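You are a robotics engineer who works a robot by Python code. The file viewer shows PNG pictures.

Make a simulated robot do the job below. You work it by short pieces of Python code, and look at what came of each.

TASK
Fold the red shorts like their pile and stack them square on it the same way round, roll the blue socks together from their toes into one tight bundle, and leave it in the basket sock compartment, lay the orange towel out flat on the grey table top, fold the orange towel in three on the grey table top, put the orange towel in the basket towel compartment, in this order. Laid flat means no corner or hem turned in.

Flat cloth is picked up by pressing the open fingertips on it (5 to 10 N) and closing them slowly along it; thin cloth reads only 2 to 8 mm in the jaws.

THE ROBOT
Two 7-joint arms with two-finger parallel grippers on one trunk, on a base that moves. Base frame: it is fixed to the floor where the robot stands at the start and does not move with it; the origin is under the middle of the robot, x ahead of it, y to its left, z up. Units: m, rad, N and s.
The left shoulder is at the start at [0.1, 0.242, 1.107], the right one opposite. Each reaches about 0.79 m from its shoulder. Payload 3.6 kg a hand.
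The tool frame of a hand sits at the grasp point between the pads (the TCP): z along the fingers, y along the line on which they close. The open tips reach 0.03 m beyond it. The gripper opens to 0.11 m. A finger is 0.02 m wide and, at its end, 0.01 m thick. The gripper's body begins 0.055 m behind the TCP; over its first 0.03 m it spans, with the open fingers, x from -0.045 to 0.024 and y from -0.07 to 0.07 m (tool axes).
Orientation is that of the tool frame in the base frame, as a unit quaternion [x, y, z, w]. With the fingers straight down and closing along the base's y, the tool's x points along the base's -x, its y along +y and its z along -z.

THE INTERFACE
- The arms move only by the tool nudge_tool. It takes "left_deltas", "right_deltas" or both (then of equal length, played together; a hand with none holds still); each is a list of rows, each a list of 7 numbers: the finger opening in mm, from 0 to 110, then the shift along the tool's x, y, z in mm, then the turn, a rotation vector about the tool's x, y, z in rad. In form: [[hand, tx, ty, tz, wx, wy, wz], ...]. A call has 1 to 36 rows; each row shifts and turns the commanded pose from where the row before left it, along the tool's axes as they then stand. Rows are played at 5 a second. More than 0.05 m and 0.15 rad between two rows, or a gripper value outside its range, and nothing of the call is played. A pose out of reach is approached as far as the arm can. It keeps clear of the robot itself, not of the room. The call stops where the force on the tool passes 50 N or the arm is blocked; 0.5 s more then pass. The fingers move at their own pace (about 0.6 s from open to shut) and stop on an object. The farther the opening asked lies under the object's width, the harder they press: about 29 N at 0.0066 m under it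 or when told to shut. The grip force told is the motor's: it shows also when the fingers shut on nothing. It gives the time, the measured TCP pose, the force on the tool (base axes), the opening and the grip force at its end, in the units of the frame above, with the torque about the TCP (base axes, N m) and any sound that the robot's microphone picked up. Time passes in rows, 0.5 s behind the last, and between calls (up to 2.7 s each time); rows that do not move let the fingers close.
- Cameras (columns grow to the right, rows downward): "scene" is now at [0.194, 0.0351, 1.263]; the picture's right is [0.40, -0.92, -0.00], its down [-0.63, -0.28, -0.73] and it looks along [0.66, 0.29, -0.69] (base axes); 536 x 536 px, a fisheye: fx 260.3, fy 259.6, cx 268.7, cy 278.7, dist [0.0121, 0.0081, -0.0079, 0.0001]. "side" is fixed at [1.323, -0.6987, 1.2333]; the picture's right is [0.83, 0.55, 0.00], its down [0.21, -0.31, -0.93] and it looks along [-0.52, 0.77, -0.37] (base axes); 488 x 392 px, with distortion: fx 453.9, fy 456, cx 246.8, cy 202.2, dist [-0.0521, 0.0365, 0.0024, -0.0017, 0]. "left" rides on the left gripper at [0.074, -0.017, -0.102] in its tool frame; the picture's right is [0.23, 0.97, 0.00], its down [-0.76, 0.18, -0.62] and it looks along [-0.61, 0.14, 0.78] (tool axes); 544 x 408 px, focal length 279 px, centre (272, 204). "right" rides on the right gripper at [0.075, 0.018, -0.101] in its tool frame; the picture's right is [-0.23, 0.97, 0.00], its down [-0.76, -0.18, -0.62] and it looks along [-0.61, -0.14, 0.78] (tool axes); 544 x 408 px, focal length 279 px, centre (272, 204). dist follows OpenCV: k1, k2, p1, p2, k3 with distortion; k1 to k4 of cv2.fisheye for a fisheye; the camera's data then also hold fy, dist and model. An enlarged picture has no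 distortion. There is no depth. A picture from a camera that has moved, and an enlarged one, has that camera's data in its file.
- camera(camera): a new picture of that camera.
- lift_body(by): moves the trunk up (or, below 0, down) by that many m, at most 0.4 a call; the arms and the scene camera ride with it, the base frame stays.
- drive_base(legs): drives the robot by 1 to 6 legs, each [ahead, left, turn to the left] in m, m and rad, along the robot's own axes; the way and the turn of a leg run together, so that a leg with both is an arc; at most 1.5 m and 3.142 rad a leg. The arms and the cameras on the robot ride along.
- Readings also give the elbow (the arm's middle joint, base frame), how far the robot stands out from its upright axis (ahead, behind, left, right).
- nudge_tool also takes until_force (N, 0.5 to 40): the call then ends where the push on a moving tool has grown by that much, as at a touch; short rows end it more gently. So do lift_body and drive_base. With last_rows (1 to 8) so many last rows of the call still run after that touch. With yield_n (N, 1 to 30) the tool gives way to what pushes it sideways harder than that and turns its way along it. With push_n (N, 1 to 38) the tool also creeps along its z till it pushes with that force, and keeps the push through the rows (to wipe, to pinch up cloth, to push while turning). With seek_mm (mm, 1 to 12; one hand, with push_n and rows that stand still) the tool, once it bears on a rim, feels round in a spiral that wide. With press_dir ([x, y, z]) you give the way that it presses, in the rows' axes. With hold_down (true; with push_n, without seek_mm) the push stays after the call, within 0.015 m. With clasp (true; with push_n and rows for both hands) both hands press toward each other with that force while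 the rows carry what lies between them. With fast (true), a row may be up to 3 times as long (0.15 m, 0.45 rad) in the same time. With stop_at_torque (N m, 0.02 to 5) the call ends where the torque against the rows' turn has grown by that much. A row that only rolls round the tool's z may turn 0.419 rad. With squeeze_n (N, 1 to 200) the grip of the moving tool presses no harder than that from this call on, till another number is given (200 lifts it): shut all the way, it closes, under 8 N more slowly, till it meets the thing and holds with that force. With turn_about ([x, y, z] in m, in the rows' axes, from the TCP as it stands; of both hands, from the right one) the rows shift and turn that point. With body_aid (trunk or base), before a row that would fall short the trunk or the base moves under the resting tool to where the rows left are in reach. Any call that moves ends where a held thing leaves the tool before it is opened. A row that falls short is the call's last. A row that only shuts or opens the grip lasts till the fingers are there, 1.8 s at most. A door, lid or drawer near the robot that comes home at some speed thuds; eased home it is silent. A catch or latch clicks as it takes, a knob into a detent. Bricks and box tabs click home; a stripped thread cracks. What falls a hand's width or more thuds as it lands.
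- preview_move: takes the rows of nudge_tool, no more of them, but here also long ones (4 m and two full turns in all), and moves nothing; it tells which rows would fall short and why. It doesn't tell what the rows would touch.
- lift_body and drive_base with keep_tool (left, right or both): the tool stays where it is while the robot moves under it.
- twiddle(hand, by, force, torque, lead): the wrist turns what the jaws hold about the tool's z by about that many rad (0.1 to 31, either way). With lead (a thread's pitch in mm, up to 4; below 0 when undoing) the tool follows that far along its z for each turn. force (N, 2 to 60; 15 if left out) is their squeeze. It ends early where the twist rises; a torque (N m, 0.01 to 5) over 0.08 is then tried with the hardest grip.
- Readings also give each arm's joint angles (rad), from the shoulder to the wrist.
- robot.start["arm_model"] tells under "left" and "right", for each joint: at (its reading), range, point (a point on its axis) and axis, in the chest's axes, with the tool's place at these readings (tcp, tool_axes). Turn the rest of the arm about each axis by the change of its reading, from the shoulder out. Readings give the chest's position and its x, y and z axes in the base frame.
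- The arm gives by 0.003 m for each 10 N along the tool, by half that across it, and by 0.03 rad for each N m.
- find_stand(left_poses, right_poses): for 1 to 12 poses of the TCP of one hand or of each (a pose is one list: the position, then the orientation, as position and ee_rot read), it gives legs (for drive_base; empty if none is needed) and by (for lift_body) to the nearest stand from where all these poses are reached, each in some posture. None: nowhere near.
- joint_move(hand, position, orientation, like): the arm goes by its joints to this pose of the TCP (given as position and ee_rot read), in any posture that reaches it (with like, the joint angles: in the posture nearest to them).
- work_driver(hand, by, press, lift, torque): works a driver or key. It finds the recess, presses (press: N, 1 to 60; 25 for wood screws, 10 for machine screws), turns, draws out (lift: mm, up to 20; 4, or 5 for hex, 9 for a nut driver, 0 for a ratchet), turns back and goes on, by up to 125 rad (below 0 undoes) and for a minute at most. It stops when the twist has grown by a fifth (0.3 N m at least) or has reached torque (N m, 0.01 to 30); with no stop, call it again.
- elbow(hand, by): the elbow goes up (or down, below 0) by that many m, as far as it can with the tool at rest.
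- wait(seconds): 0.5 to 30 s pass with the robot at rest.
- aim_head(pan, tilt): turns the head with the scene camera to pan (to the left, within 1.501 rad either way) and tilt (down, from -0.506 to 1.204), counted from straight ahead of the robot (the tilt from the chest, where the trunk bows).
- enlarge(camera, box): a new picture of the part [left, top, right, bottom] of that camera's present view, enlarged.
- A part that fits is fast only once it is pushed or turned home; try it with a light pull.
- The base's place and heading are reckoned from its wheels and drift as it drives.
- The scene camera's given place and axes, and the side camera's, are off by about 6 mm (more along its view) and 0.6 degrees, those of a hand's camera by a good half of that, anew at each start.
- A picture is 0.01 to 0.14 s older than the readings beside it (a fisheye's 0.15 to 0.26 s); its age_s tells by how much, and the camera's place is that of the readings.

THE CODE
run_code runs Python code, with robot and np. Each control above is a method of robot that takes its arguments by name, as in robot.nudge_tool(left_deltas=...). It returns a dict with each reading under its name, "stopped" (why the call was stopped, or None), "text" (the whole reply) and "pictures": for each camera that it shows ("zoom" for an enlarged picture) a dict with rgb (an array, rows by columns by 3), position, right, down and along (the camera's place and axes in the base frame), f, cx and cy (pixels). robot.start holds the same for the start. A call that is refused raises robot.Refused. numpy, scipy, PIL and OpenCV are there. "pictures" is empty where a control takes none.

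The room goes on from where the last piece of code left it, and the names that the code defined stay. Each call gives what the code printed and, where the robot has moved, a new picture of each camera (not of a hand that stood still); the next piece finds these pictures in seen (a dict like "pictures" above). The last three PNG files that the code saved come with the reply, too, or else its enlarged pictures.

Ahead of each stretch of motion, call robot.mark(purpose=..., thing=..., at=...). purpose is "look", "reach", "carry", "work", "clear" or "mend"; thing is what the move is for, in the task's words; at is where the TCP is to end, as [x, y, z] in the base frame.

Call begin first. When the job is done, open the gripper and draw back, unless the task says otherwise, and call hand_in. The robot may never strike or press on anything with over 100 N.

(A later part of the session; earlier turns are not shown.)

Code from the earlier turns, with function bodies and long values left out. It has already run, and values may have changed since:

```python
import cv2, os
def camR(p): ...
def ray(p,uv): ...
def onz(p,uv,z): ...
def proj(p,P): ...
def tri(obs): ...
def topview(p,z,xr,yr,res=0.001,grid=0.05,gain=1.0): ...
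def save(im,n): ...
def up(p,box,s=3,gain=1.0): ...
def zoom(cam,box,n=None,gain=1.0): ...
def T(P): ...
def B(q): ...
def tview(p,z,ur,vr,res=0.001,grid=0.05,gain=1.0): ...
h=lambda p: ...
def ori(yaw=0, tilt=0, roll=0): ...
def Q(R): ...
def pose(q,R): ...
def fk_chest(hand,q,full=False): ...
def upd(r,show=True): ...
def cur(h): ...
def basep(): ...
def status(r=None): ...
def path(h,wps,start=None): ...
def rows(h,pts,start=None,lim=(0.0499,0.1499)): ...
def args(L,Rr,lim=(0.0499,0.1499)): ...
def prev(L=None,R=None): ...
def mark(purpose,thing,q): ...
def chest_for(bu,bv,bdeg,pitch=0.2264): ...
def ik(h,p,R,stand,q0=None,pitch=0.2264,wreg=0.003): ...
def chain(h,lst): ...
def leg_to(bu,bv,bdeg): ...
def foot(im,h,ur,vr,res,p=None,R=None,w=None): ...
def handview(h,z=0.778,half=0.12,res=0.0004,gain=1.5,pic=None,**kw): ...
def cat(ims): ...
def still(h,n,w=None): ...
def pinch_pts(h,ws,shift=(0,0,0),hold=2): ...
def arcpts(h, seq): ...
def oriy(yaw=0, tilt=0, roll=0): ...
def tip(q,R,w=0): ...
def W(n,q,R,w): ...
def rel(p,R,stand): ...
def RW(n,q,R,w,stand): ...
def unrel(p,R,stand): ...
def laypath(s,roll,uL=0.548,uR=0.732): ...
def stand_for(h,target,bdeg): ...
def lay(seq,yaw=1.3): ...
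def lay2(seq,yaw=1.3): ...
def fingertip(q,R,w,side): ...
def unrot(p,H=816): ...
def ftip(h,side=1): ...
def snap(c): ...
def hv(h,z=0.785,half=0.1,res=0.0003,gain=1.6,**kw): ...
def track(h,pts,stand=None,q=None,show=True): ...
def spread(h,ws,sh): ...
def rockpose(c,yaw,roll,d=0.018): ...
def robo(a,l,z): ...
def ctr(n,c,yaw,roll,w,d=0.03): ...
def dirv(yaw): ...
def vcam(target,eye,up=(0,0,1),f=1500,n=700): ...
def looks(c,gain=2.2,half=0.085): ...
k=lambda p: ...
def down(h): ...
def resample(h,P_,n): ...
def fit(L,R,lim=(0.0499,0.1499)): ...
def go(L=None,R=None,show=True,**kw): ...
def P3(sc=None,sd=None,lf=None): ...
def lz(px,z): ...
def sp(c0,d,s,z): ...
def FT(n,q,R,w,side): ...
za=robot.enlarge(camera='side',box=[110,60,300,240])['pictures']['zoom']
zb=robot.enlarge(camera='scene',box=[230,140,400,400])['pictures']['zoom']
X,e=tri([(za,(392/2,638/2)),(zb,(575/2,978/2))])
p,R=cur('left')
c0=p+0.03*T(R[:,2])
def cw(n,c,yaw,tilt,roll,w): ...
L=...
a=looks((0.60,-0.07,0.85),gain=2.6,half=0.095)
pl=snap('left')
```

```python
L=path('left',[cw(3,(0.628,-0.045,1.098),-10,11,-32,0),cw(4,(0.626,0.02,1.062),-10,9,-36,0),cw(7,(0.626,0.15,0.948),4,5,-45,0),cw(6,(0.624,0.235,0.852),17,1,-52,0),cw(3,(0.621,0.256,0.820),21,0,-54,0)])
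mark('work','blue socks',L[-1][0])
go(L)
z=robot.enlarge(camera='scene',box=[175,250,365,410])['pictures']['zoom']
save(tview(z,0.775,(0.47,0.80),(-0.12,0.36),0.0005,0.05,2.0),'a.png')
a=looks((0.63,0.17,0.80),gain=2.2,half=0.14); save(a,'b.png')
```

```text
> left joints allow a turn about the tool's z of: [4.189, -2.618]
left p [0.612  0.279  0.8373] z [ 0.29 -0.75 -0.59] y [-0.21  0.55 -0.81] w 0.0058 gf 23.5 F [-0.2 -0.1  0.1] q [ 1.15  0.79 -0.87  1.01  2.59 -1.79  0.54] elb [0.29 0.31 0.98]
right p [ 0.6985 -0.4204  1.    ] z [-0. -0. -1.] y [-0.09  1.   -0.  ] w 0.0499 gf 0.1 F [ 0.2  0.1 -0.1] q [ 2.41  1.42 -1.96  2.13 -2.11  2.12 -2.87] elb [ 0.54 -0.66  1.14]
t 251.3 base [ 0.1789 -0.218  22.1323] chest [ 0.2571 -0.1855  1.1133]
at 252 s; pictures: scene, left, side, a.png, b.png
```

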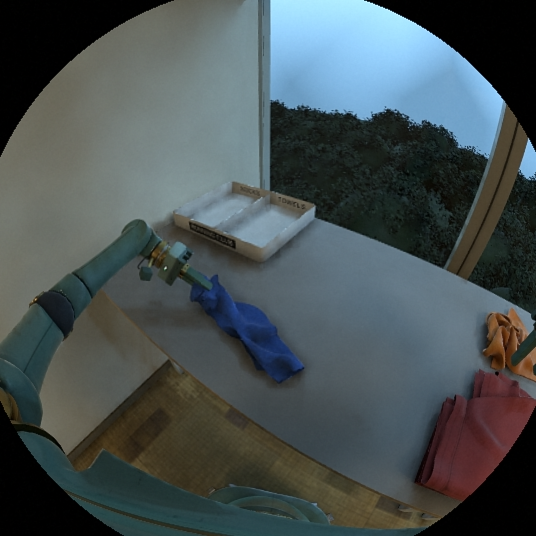

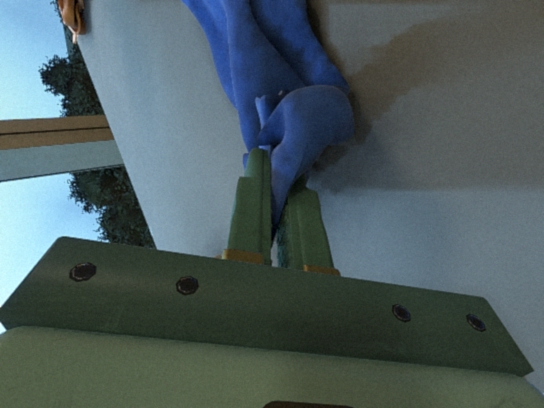

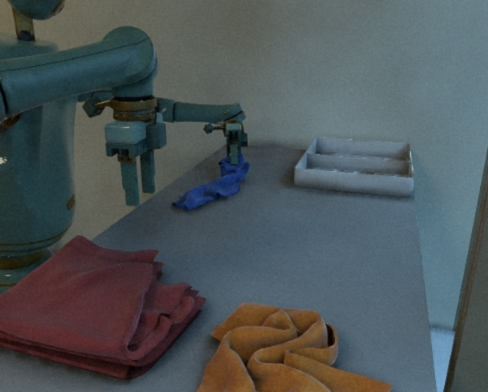

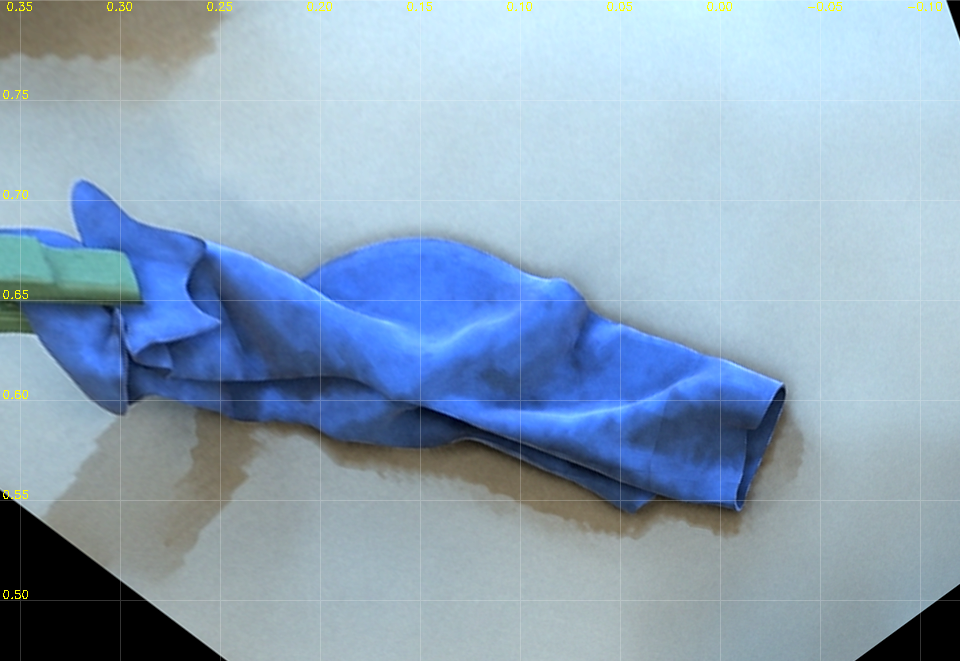

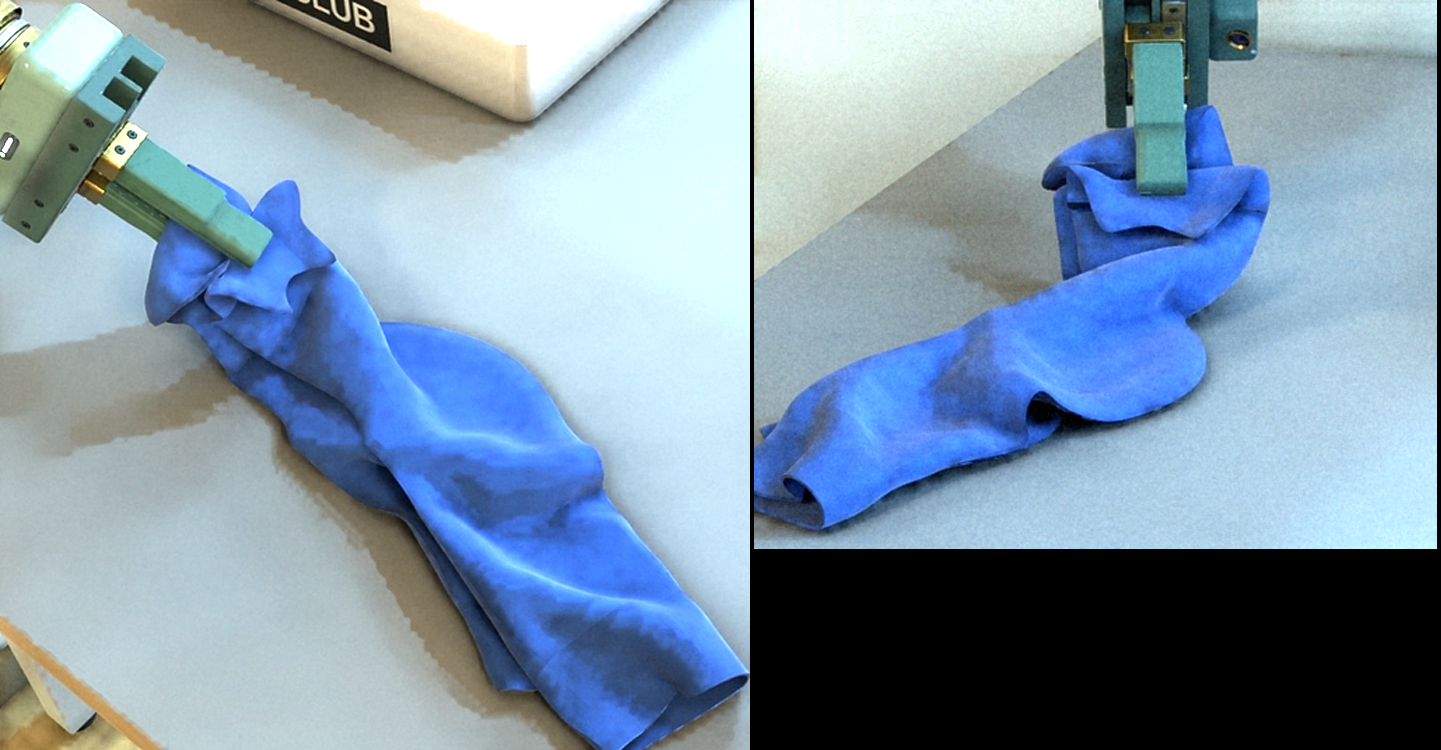

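```python
L=path('left',[ctr(4,(0.621,0.255,0.822),12,-25,0),ctr(4,(0.622,0.245,0.824),5,5,0),ctr(4,(0.622,0.230,0.821),2,35,0),ctr(3,(0.622,0.219,0.809),2,56,0)])
mark('work','blue socks',L[-1][0])
go(L)
a=looks((0.625,0.21,0.80),gain=2.2,half=0.085); save(a,'b.png')
```

```text
> left joints allow a turn about the tool's z of: [5.061, -1.222]
left p [0.6228 0.1941 0.8266] z [-0.03  0.83 -0.56] y [-0.02  0.56  0.83] w 0.0055 gf 22.6 F [-0.  -0.1  0.4] q [ 1.67  0.3  -1.97  1.52  1.88 -2.51  1.93] elb [0.44 0.22 1.06]
right p [ 0.6988 -0.4208  0.9997] z [-0. -0. -1.] y [-0.09  1.   -0.  ] w 0.0499 gf 0.1 F [0.6 0.1 0. ] q [ 2.41  1.42 -1.96  2.13 -2.11  2.13 -2.87] elb [ 0.54 -0.66  1.14]
t 255.4 base [ 0.1789 -0.218  22.1323] chest [ 0.2578 -0.186   1.1129]
at 255 s; pictures: scene, left, side, b.png
```

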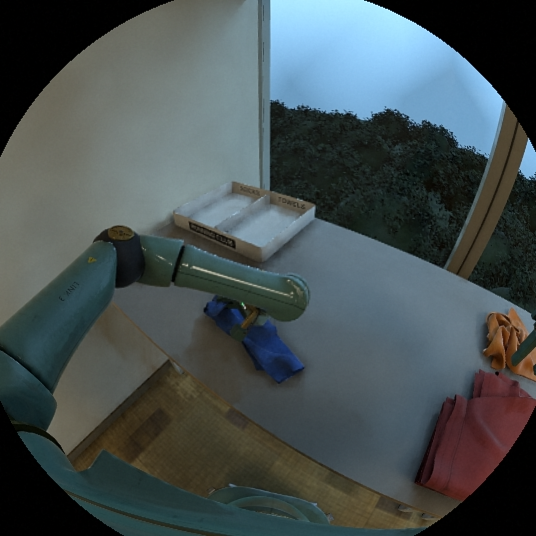

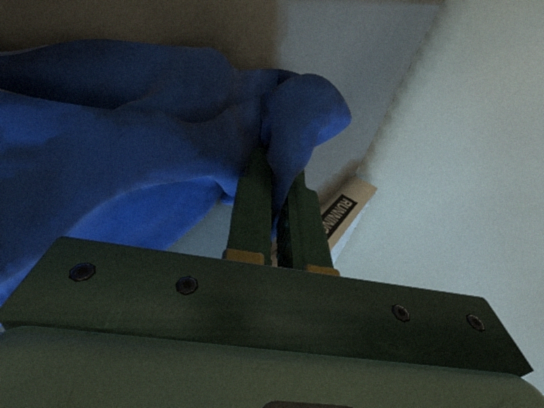

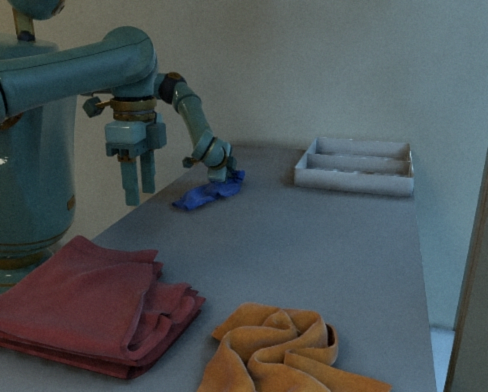

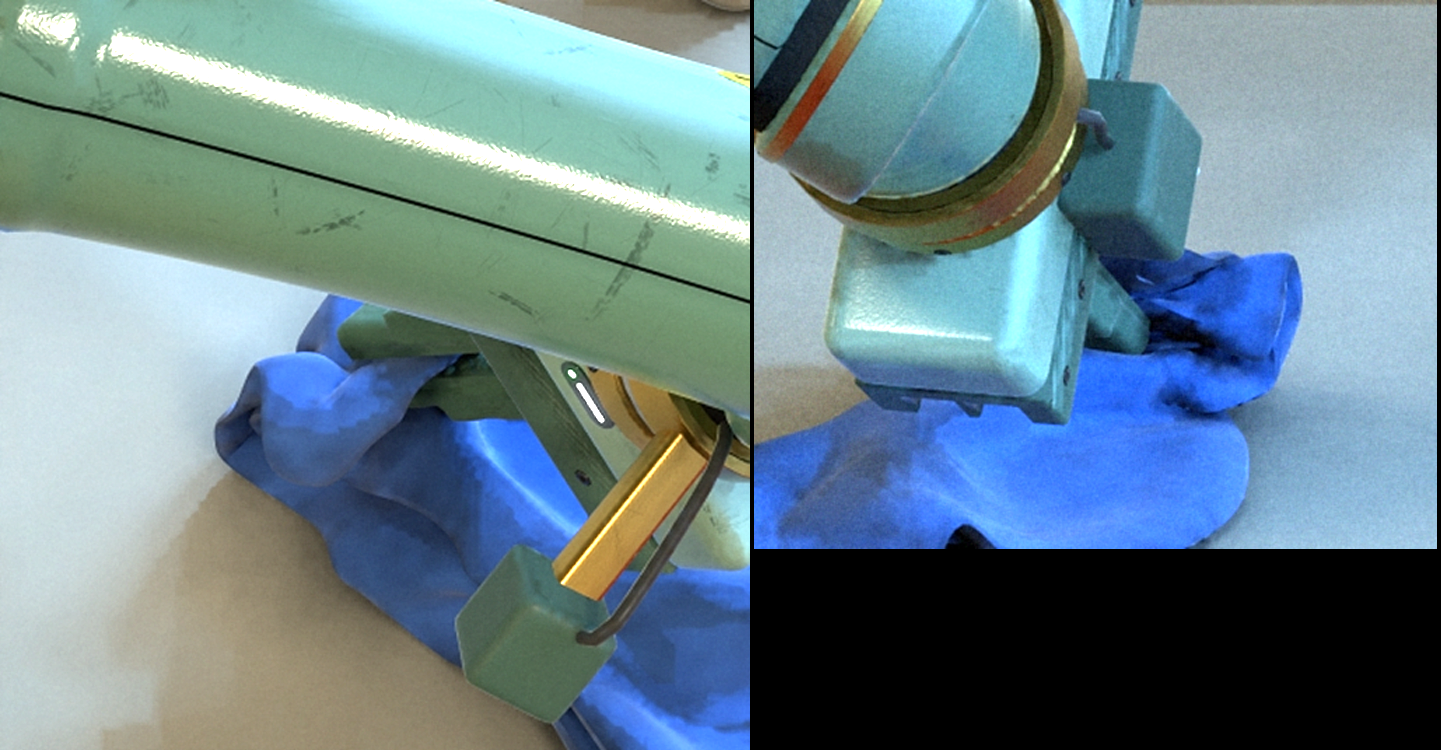

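```python
mark('work','blue socks',(0.622,0.20,0.875))
L=path('left',[ctr(2,(0.622,0.212,0.806),2,57,0),ctr(2,(0.622,0.214,0.811),2,57,18),ctr(3,(0.622,0.182,0.822),2,54,28),ctr(2,(0.622,0.176,0.836),1,38,40),ctr(4,(0.622,0.205,0.845),0,0,60)])
go(L)
a=looks((0.625,0.205,0.80),gain=2.2,half=0.085); save(a,'b.png')
save(hv('left',0.80,0.09,0.0003,2.0),'c.png')
```

```text
> left joints allow a turn about the tool's z of: [4.538, -2.094]
left p [0.6213 0.2051 0.8744] z [-0. -0. -1.] y [ 0.  1. -0.] w 0.0595 gf 0.1 F [-0.1 -0.5 -0.2] q [ 1.53  0.7  -1.32  1.56  2.05 -2.02  1.12] elb [0.35 0.31 1.05]
right p [ 0.6985 -0.4205  1.    ] z [-0. -0. -1.] y [-0.09  1.   -0.  ] w 0.0499 gf 0.0 F [ 0.5 -0.1 -0.2] q [ 2.41  1.42 -1.96  2.13 -2.11  2.13 -2.87] elb [ 0.54 -0.66  1.14]
t 258.9 base [ 0.1789 -0.218  22.1323] chest [ 0.2574 -0.1855  1.1129]
at 259 s; pictures: scene, left, side, b.png, c.png
```

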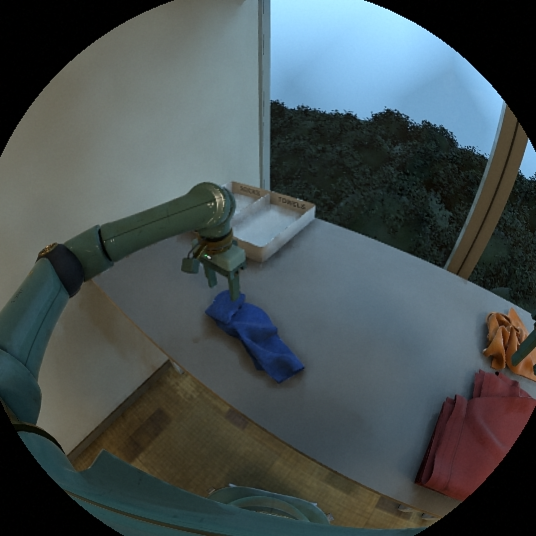

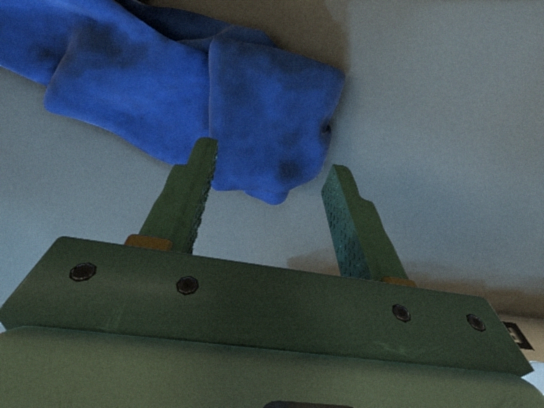

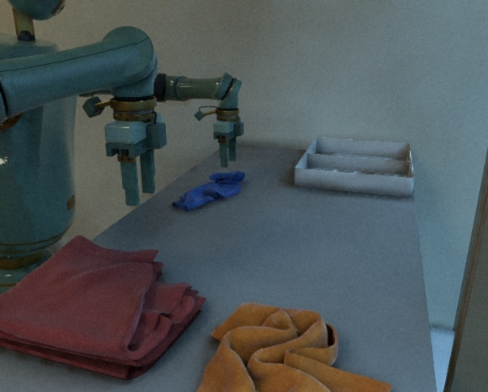

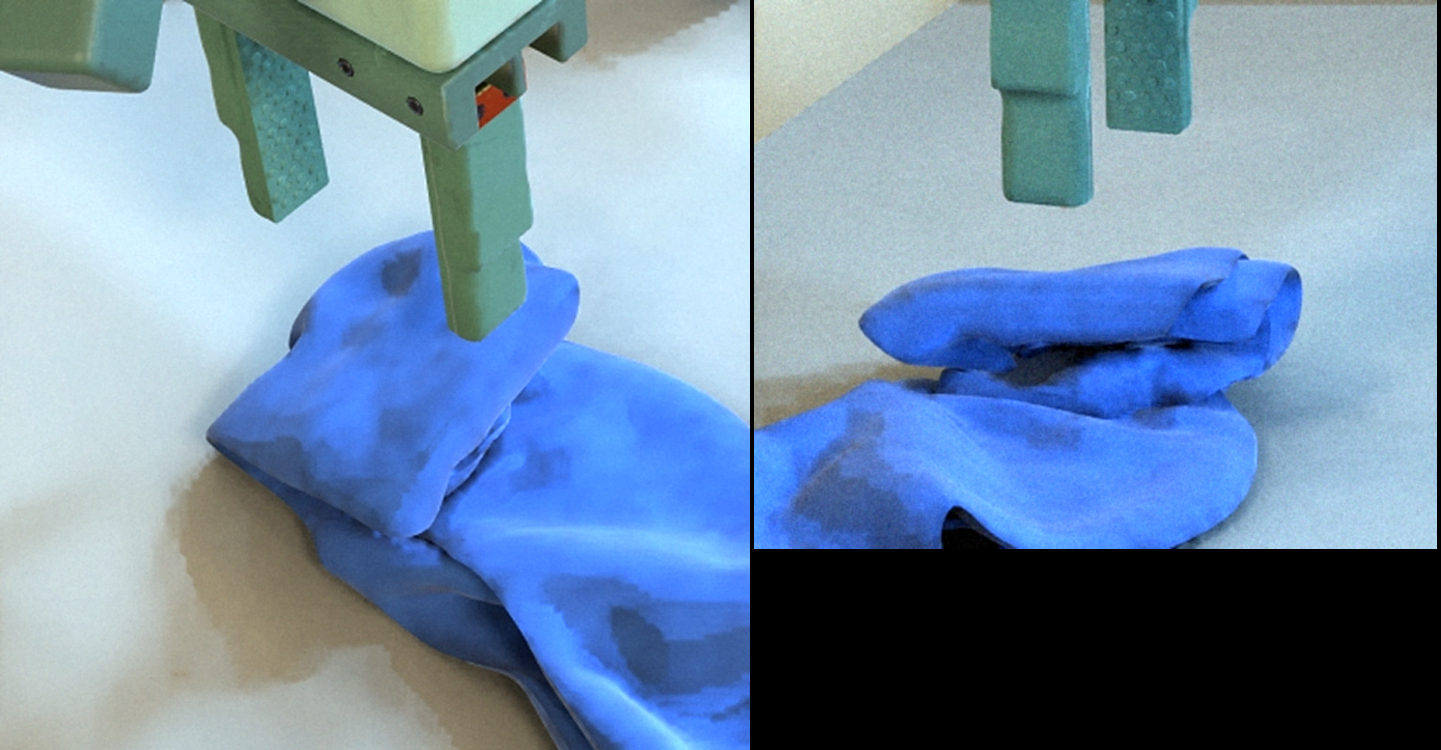

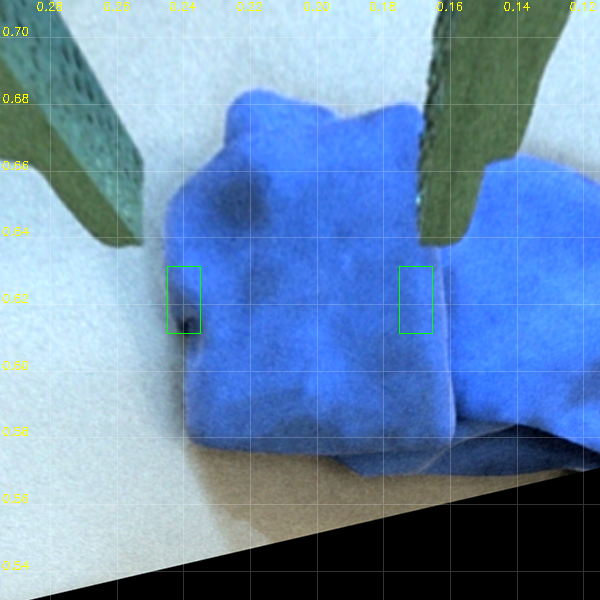

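```python
def two(n,o,yw,rear,front,wcmd=None):
    """fingertips' inner edges: rear/front = (s,z), s measured from o along -dirv(yw) (rolling toward -v)"""
    d=-dirv(yw); ds=front[0]-rear[0]; dz=front[1]-rear[1]; w=1000*np.hypot(ds,dz); roll=-np.degrees(np.arctan2(dz,ds))
    s=(front[0]+rear[0])/2; c=np.array([o[0]+s*d[0],o[1]+s*d[1],(front[1]+rear[1])/2])
    return ctr(n,c,yw,roll,w if wcmd is None else wcmd)
o=(0.624,0.243); yw=-2
mark('work','blue socks',(0.624,0.235,0.82))
L=path('left',[two(3,o,yw,(-0.008,0.812),(0.088,0.828)),two(3,o,yw,(-0.008,0.784),(0.088,0.799)),two(5,o,yw,(-0.014,0.784),(0.036,0.797))])
go(L)
a=looks((0.625,0.225,0.80),gain=2.2,half=0.075); save(a,'b.png')
pl=snap('left'); save(np.clip(cv2.resize(pl['rgb'],None,fx=2,fy=2,interpolation=cv2.INTER_CUBIC)*1.8,0,255).astype(np.uint8),'c.png')
```

```text
> left joints allow a turn about the tool's z of: [4.014, -2.443]
left p [0.624  0.2401 0.8193] z [-0.01 -0.25 -0.97] y [ 0.03  0.97 -0.25] w 0.0497 gf 0.2 F [-0.2 -0.1  0.2] q [ 1.37  0.7  -1.19  1.29  2.09 -1.88  0.71] elb [0.34 0.3  1.01]
right p [ 0.6985 -0.4203  1.    ] z [-0. -0. -1.] y [-0.09  1.   -0.  ] w 0.0499 gf 0.0 F [ 0.3 -0.1  0.2] q [ 2.41  1.42 -1.96  2.13 -2.11  2.13 -2.87] elb [ 0.54 -0.66  1.14]
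t 261.3 base [ 0.1789 -0.2181 22.1323] chest [ 0.2575 -0.1854  1.1129]
at 261 s; pictures: scene, left, side, b.png, c.png
```

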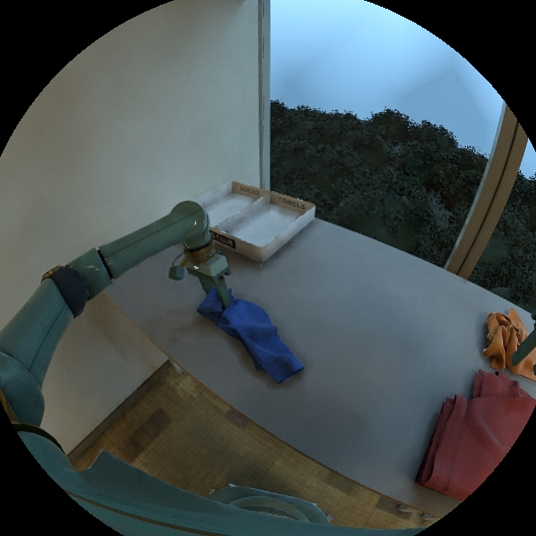

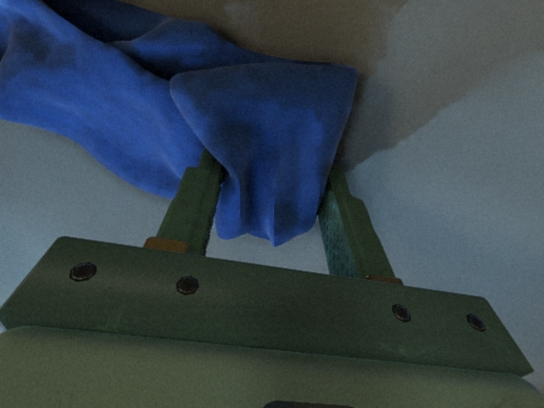

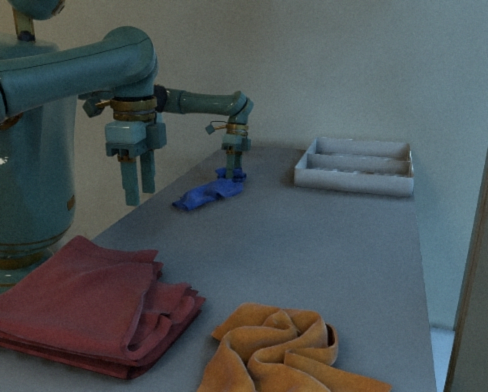

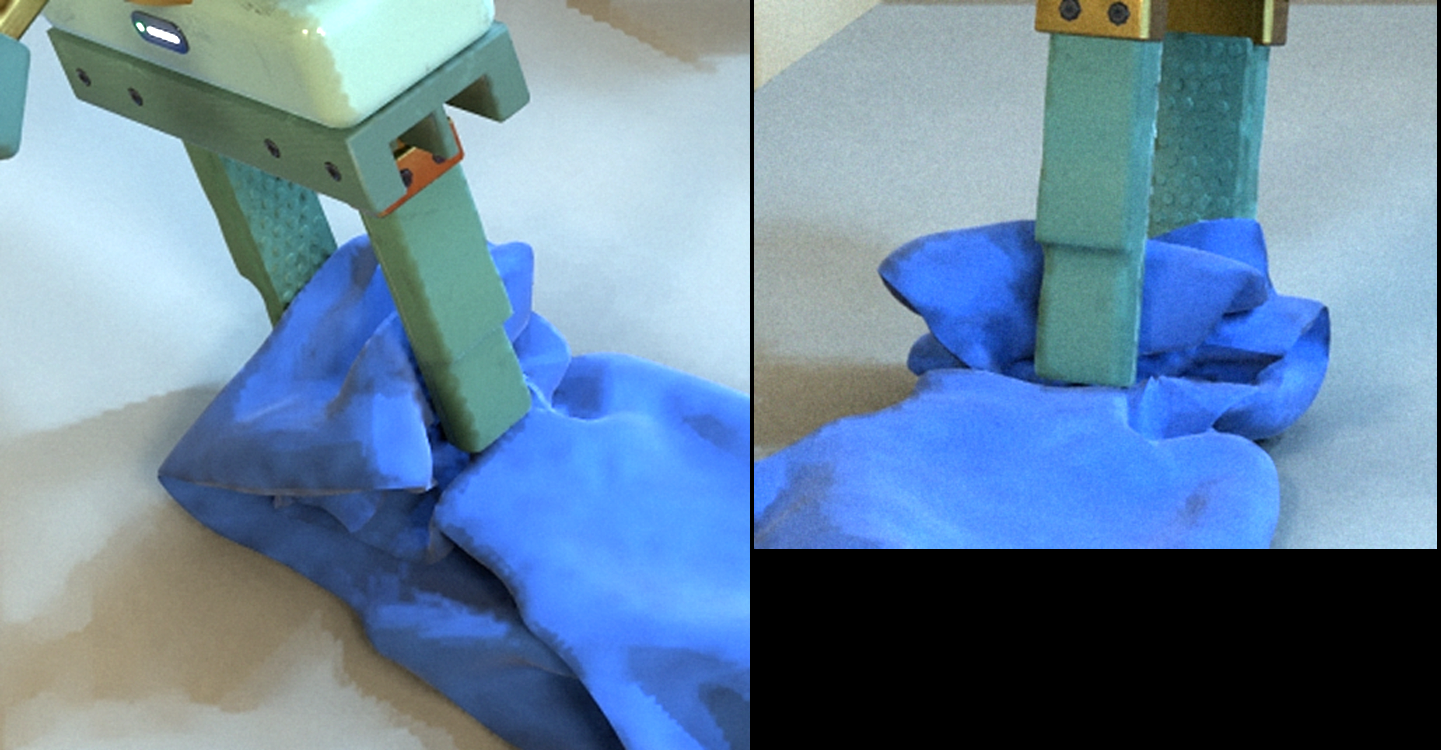

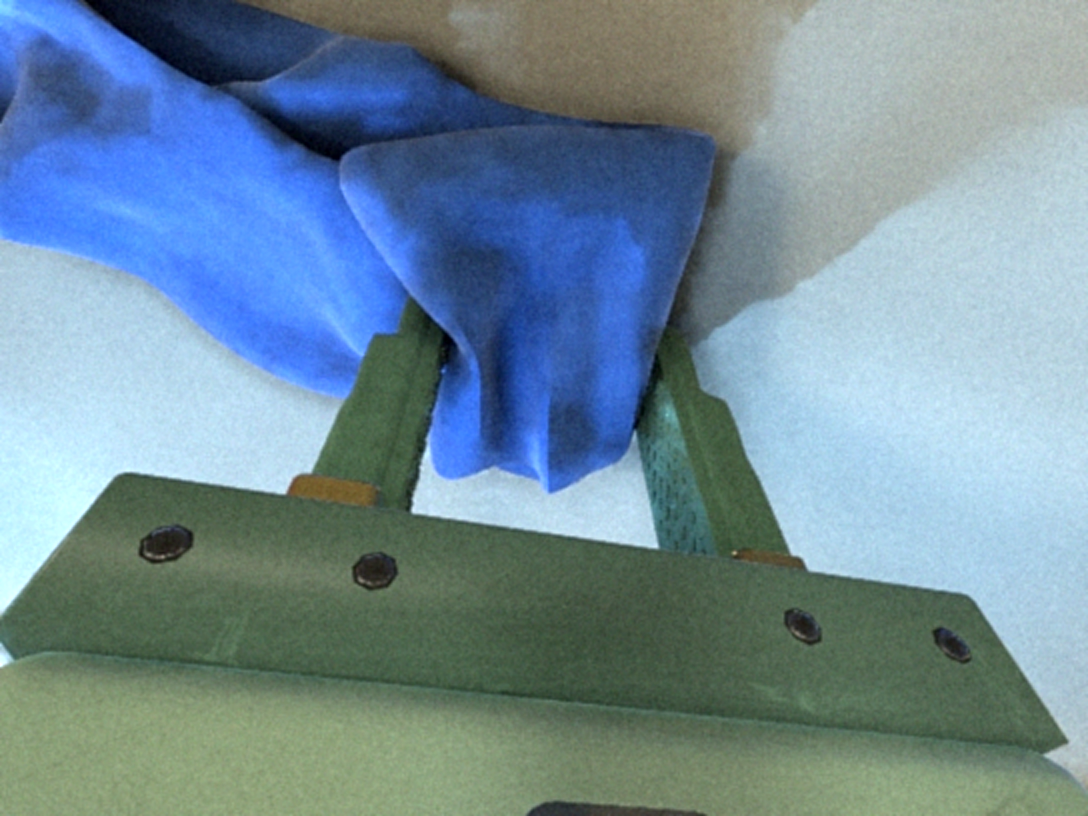

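```python
p,R=cur('left')
L=path('left',[two(4,o,yw,(-0.016,0.784),(0.002,0.790)),ctr(2,(0.624,0.254,0.7865),yw,-20,0),ctr(2,(0.624,0.254,0.7865),yw,-20,0)])
L=[(a,b,(w if i<4 else 0)) for i,(a,b,w) in enumerate(L)]
L+=path('left',[ctr(3,(0.624,0.254,0.810),yw,-5,0),ctr(4,(0.623,0.243,0.820),yw,28,0),ctr(4,(0.622,0.228,0.813),yw,57,0)],start=L[-1])
mark('work','blue socks',L[-1][0])
go(L)
a=looks((0.625,0.22,0.80),gain=2.2,half=0.085); save(a,'b.png')
pl=snap('left'); save(np.clip(cv2.resize(pl['rgb'],None,fx=2,fy=2,interpolation=cv2.INTER_CUBIC)*2.4,0,255).astype(np.uint8),'c.png')
```

```text
> left joints allow a turn about the tool's z of: [4.887, -1.222]
left p [0.6216 0.2026 0.8295] z [ 0.03  0.84 -0.55] y [0.02 0.55 0.84] w 0.0079 gf 23.2 F [-0.6 -0.6  0.1] q [ 1.65  0.34 -1.95  1.57  1.8  -2.52  1.89] elb [0.43 0.23 1.06]
right p [ 0.6984 -0.4204  0.9999] z [-0. -0. -1.] y [-0.09  1.   -0.  ] w 0.0499 gf 0.1 F [ 0.3 -0.1  0.1] q [ 2.41  1.42 -1.96  2.13 -2.1   2.12 -2.87] elb [ 0.54 -0.66  1.14]
t 265.6 base [ 0.1789 -0.2181 22.1323] chest [ 0.2568 -0.1858  1.1144]
at 266 s; pictures: scene, left, side, b.png, c.png
```

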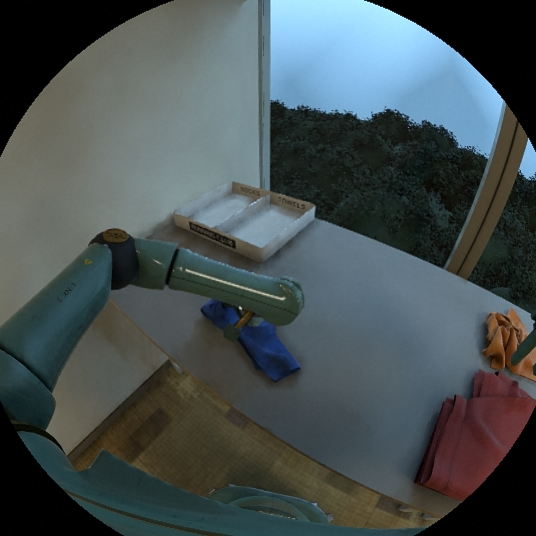

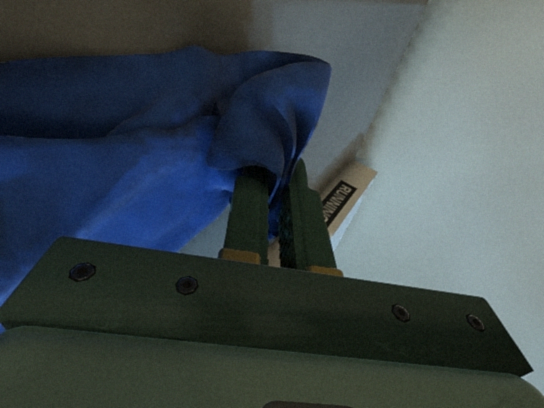

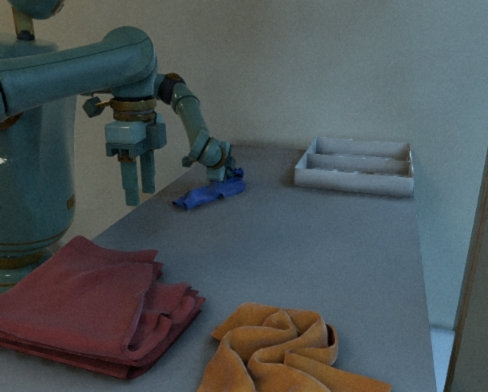

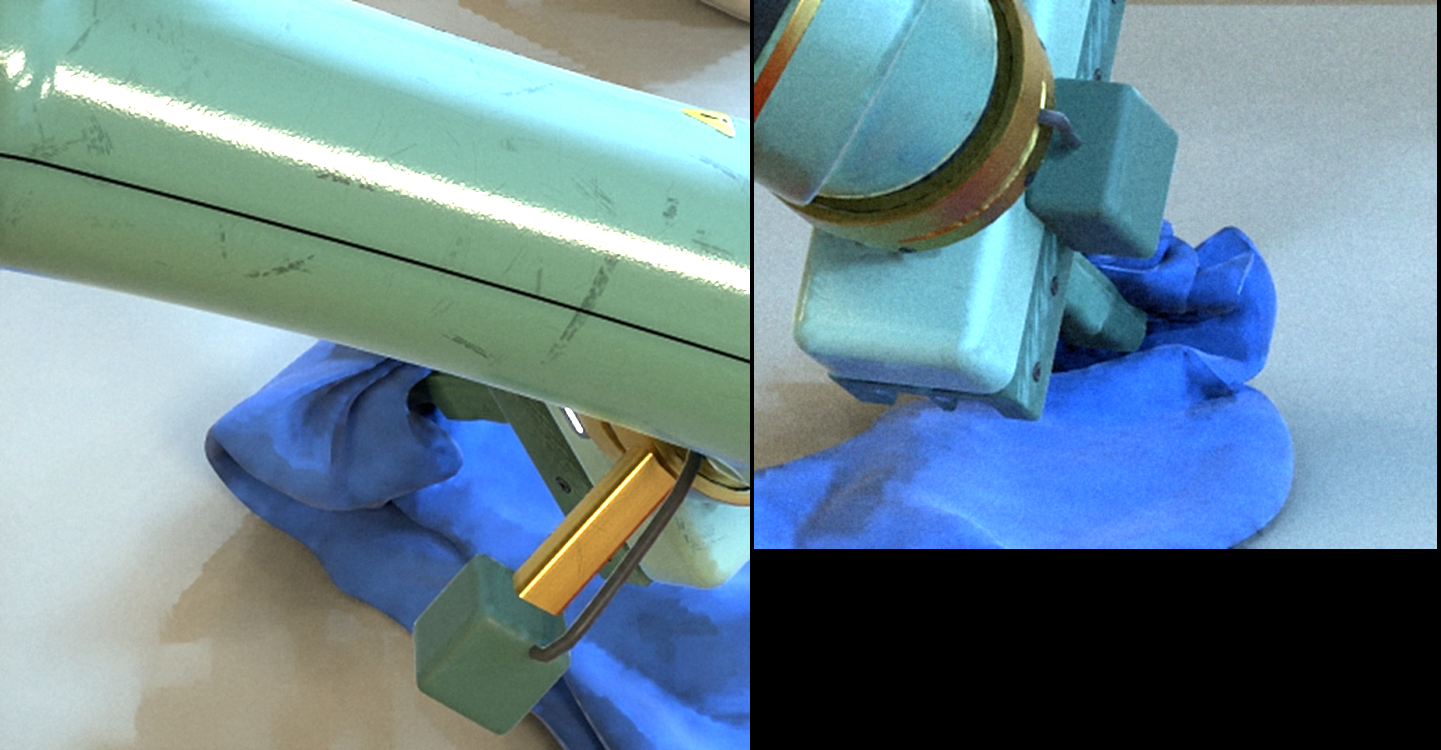

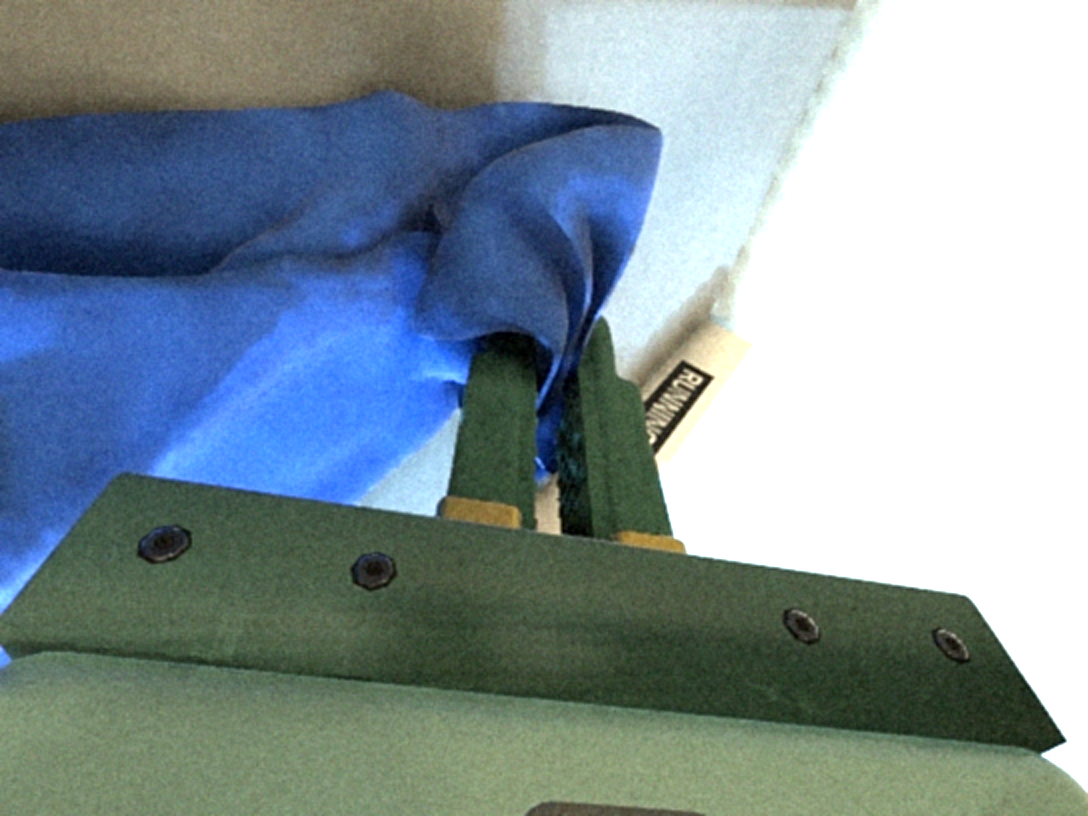

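```python
mark('work','blue socks',(0.622,0.225,0.875))
L=path('left',[ctr(2,(0.622,0.226,0.808),yw,58,0),ctr(2,(0.622,0.228,0.812),yw,58,20),ctr(3,(0.621,0.196,0.824),yw,55,30),ctr(2,(0.621,0.190,0.840),yw,38,42),ctr(4,(0.622,0.222,0.848),yw,-8,62)])
go(L)
a=looks((0.62,0.215,0.80),gain=2.2,half=0.085); save(a,'b.png')
save(hv('left',0.805,0.09,0.0003,2.0),'c.png')
z=robot.enlarge(camera='scene',box=[175,250,365,410])['pictures']['zoom']
save(tview(z,0.775,(0.47,0.80),(-0.12,0.36),0.0005,0.05,2.0),'a.png')
```

```text
> left joints allow a turn about the tool's z of: [4.363, -2.269]
left p [0.6223 0.2257 0.8785] z [-0.   -0.14 -0.99] y [ 0.04  0.99 -0.14] w 0.0624 gf 0.0 F [-0.6  0.1  0.2] q [ 1.51  0.73 -1.26  1.46  2.13 -1.98  0.93] elb [0.34 0.31 1.05]
right p [ 0.6986 -0.4205  0.9999] z [-0. -0. -1.] y [-0.09  1.   -0.  ] w 0.0499 gf 0.1 F [0.4 0.1 0. ] q [ 2.41  1.42 -1.96  2.13 -2.11  2.13 -2.87] elb [ 0.54 -0.66  1.14]
t 270.5 base [ 0.1789 -0.218  22.1323] chest [ 0.2571 -0.1858  1.1133]
at 270 s; pictures: scene, left, side, b.png, c.png, a.png
```

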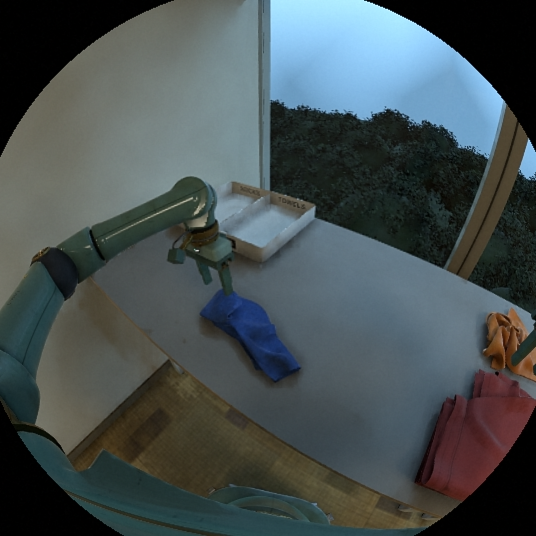

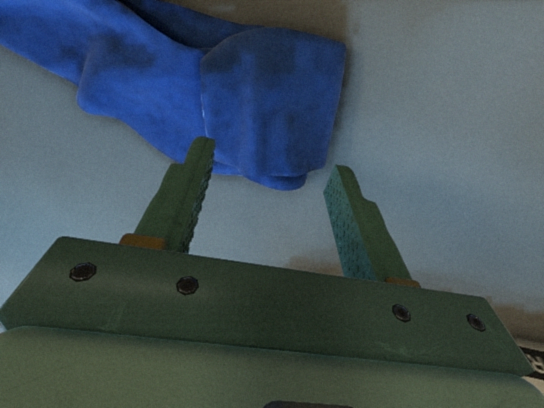

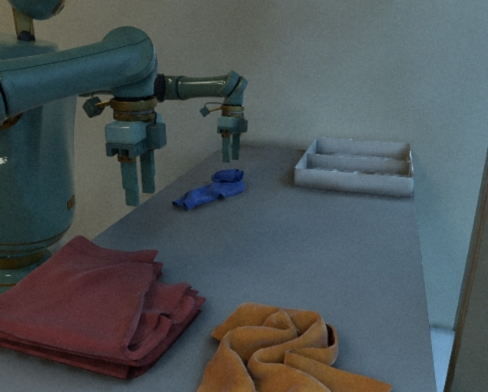

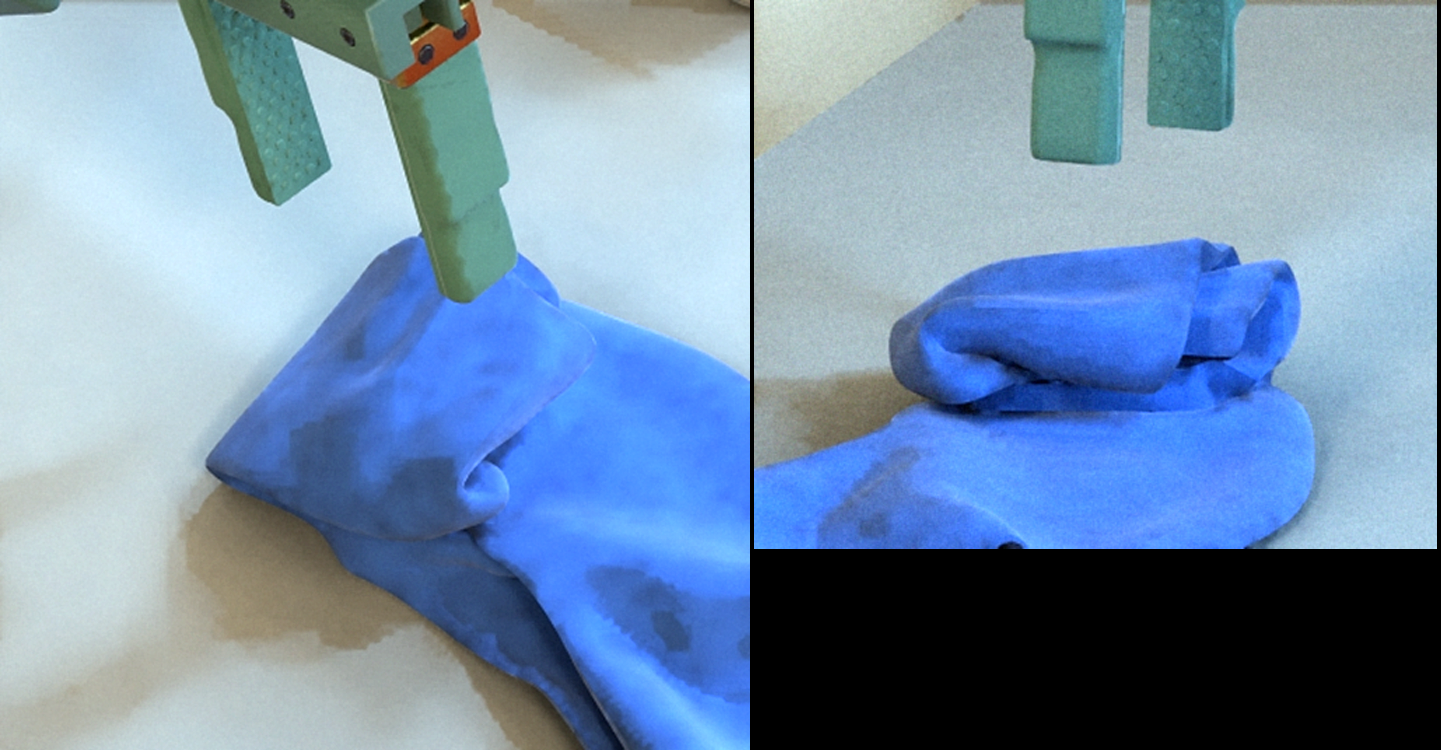

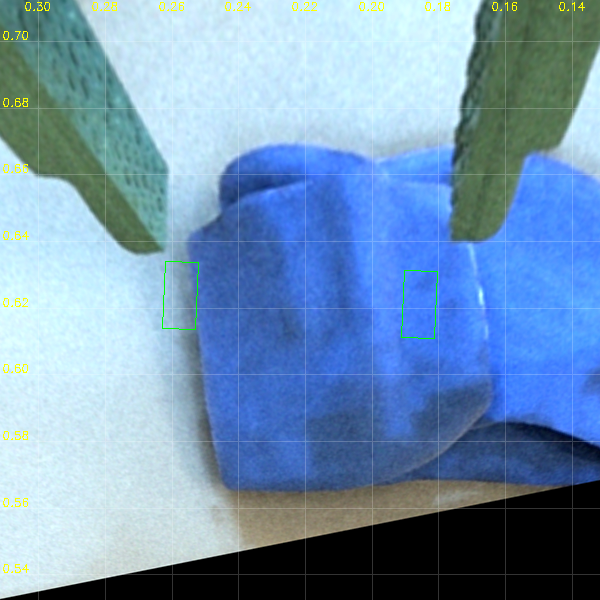

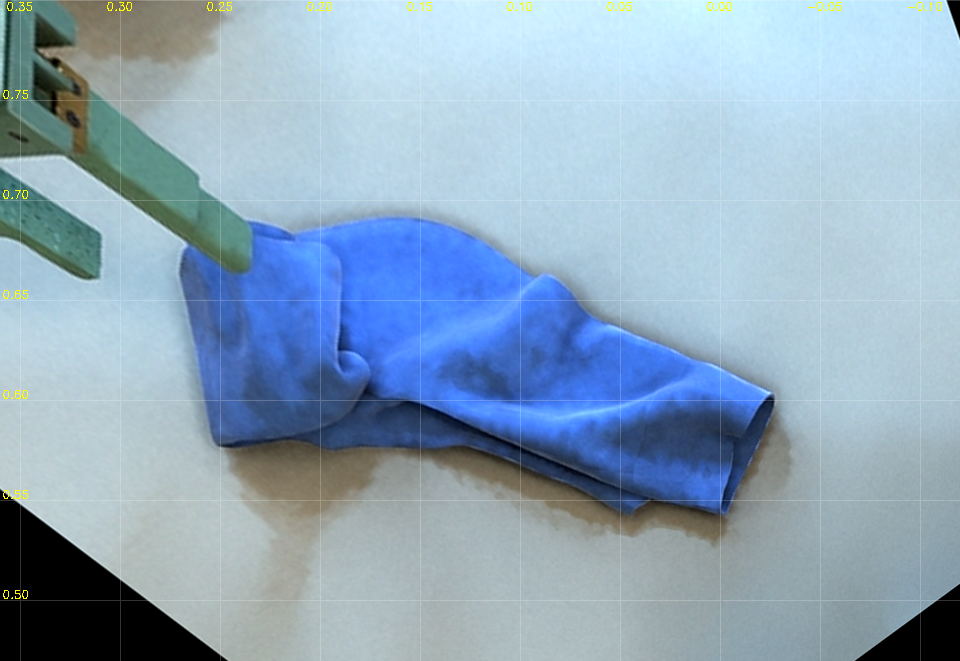

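```python
o=(0.612,0.251); yw=6
mark('work','blue socks',(0.616,0.26,0.868))
L=path('left',[two(3,o,yw,(0.012,0.822),(0.066,0.824)),two(3,o,yw,(0.012,0.7965),(0.066,0.7985)),two(5,o,yw,(0.046,0.796),(0.056,0.7975),8)])
pe,Re,_=L[-1]; L+=[(pe,Re,0)]*2
c=pe+0.03*T(Re[:,2])
L+=path('left',[ctr(3,c+[0,0.008,0.028],3,-4,0),ctr(4,(0.618,0.252,0.842),-2,8,0)],start=L[-1])
go(L)
a=looks((0.618,0.235,0.81),gain=2.2,half=0.075); save(a,'b.png')
pl=snap('left'); save(np.clip(cv2.resize(pl['rgb'],None,fx=2,fy=2,interpolation=cv2.INTER_CUBIC)*2.0,0,255).astype(np.uint8),'c.png')
```

```text
> left joints allow a turn about the tool's z of: [4.363, -2.094]
left p [0.6169 0.2478 0.871 ] z [-0.    0.15 -0.99] y [0.04 0.99 0.15] w 0.0089 gf 28.8 F [-0.4 -0.3 -0.3] q [ 1.56  0.73 -1.38  1.55  1.95 -2.05  1.06] elb [0.34 0.31 1.06]
right p [ 0.6987 -0.4204  0.9998] z [-0. -0. -1.] y [-0.09  1.   -0.  ] w 0.0499 gf 0.0 F [ 0.5 -0.  -0.3] q [ 2.41  1.42 -1.96  2.13 -2.11  2.13 -2.87] elb [ 0.54 -0.66  1.14]
t 275.3 base [ 0.1789 -0.218  22.1323] chest [ 0.2573 -0.1857  1.1133]
at 275 s; pictures: scene, left, side, b.png, c.png
```

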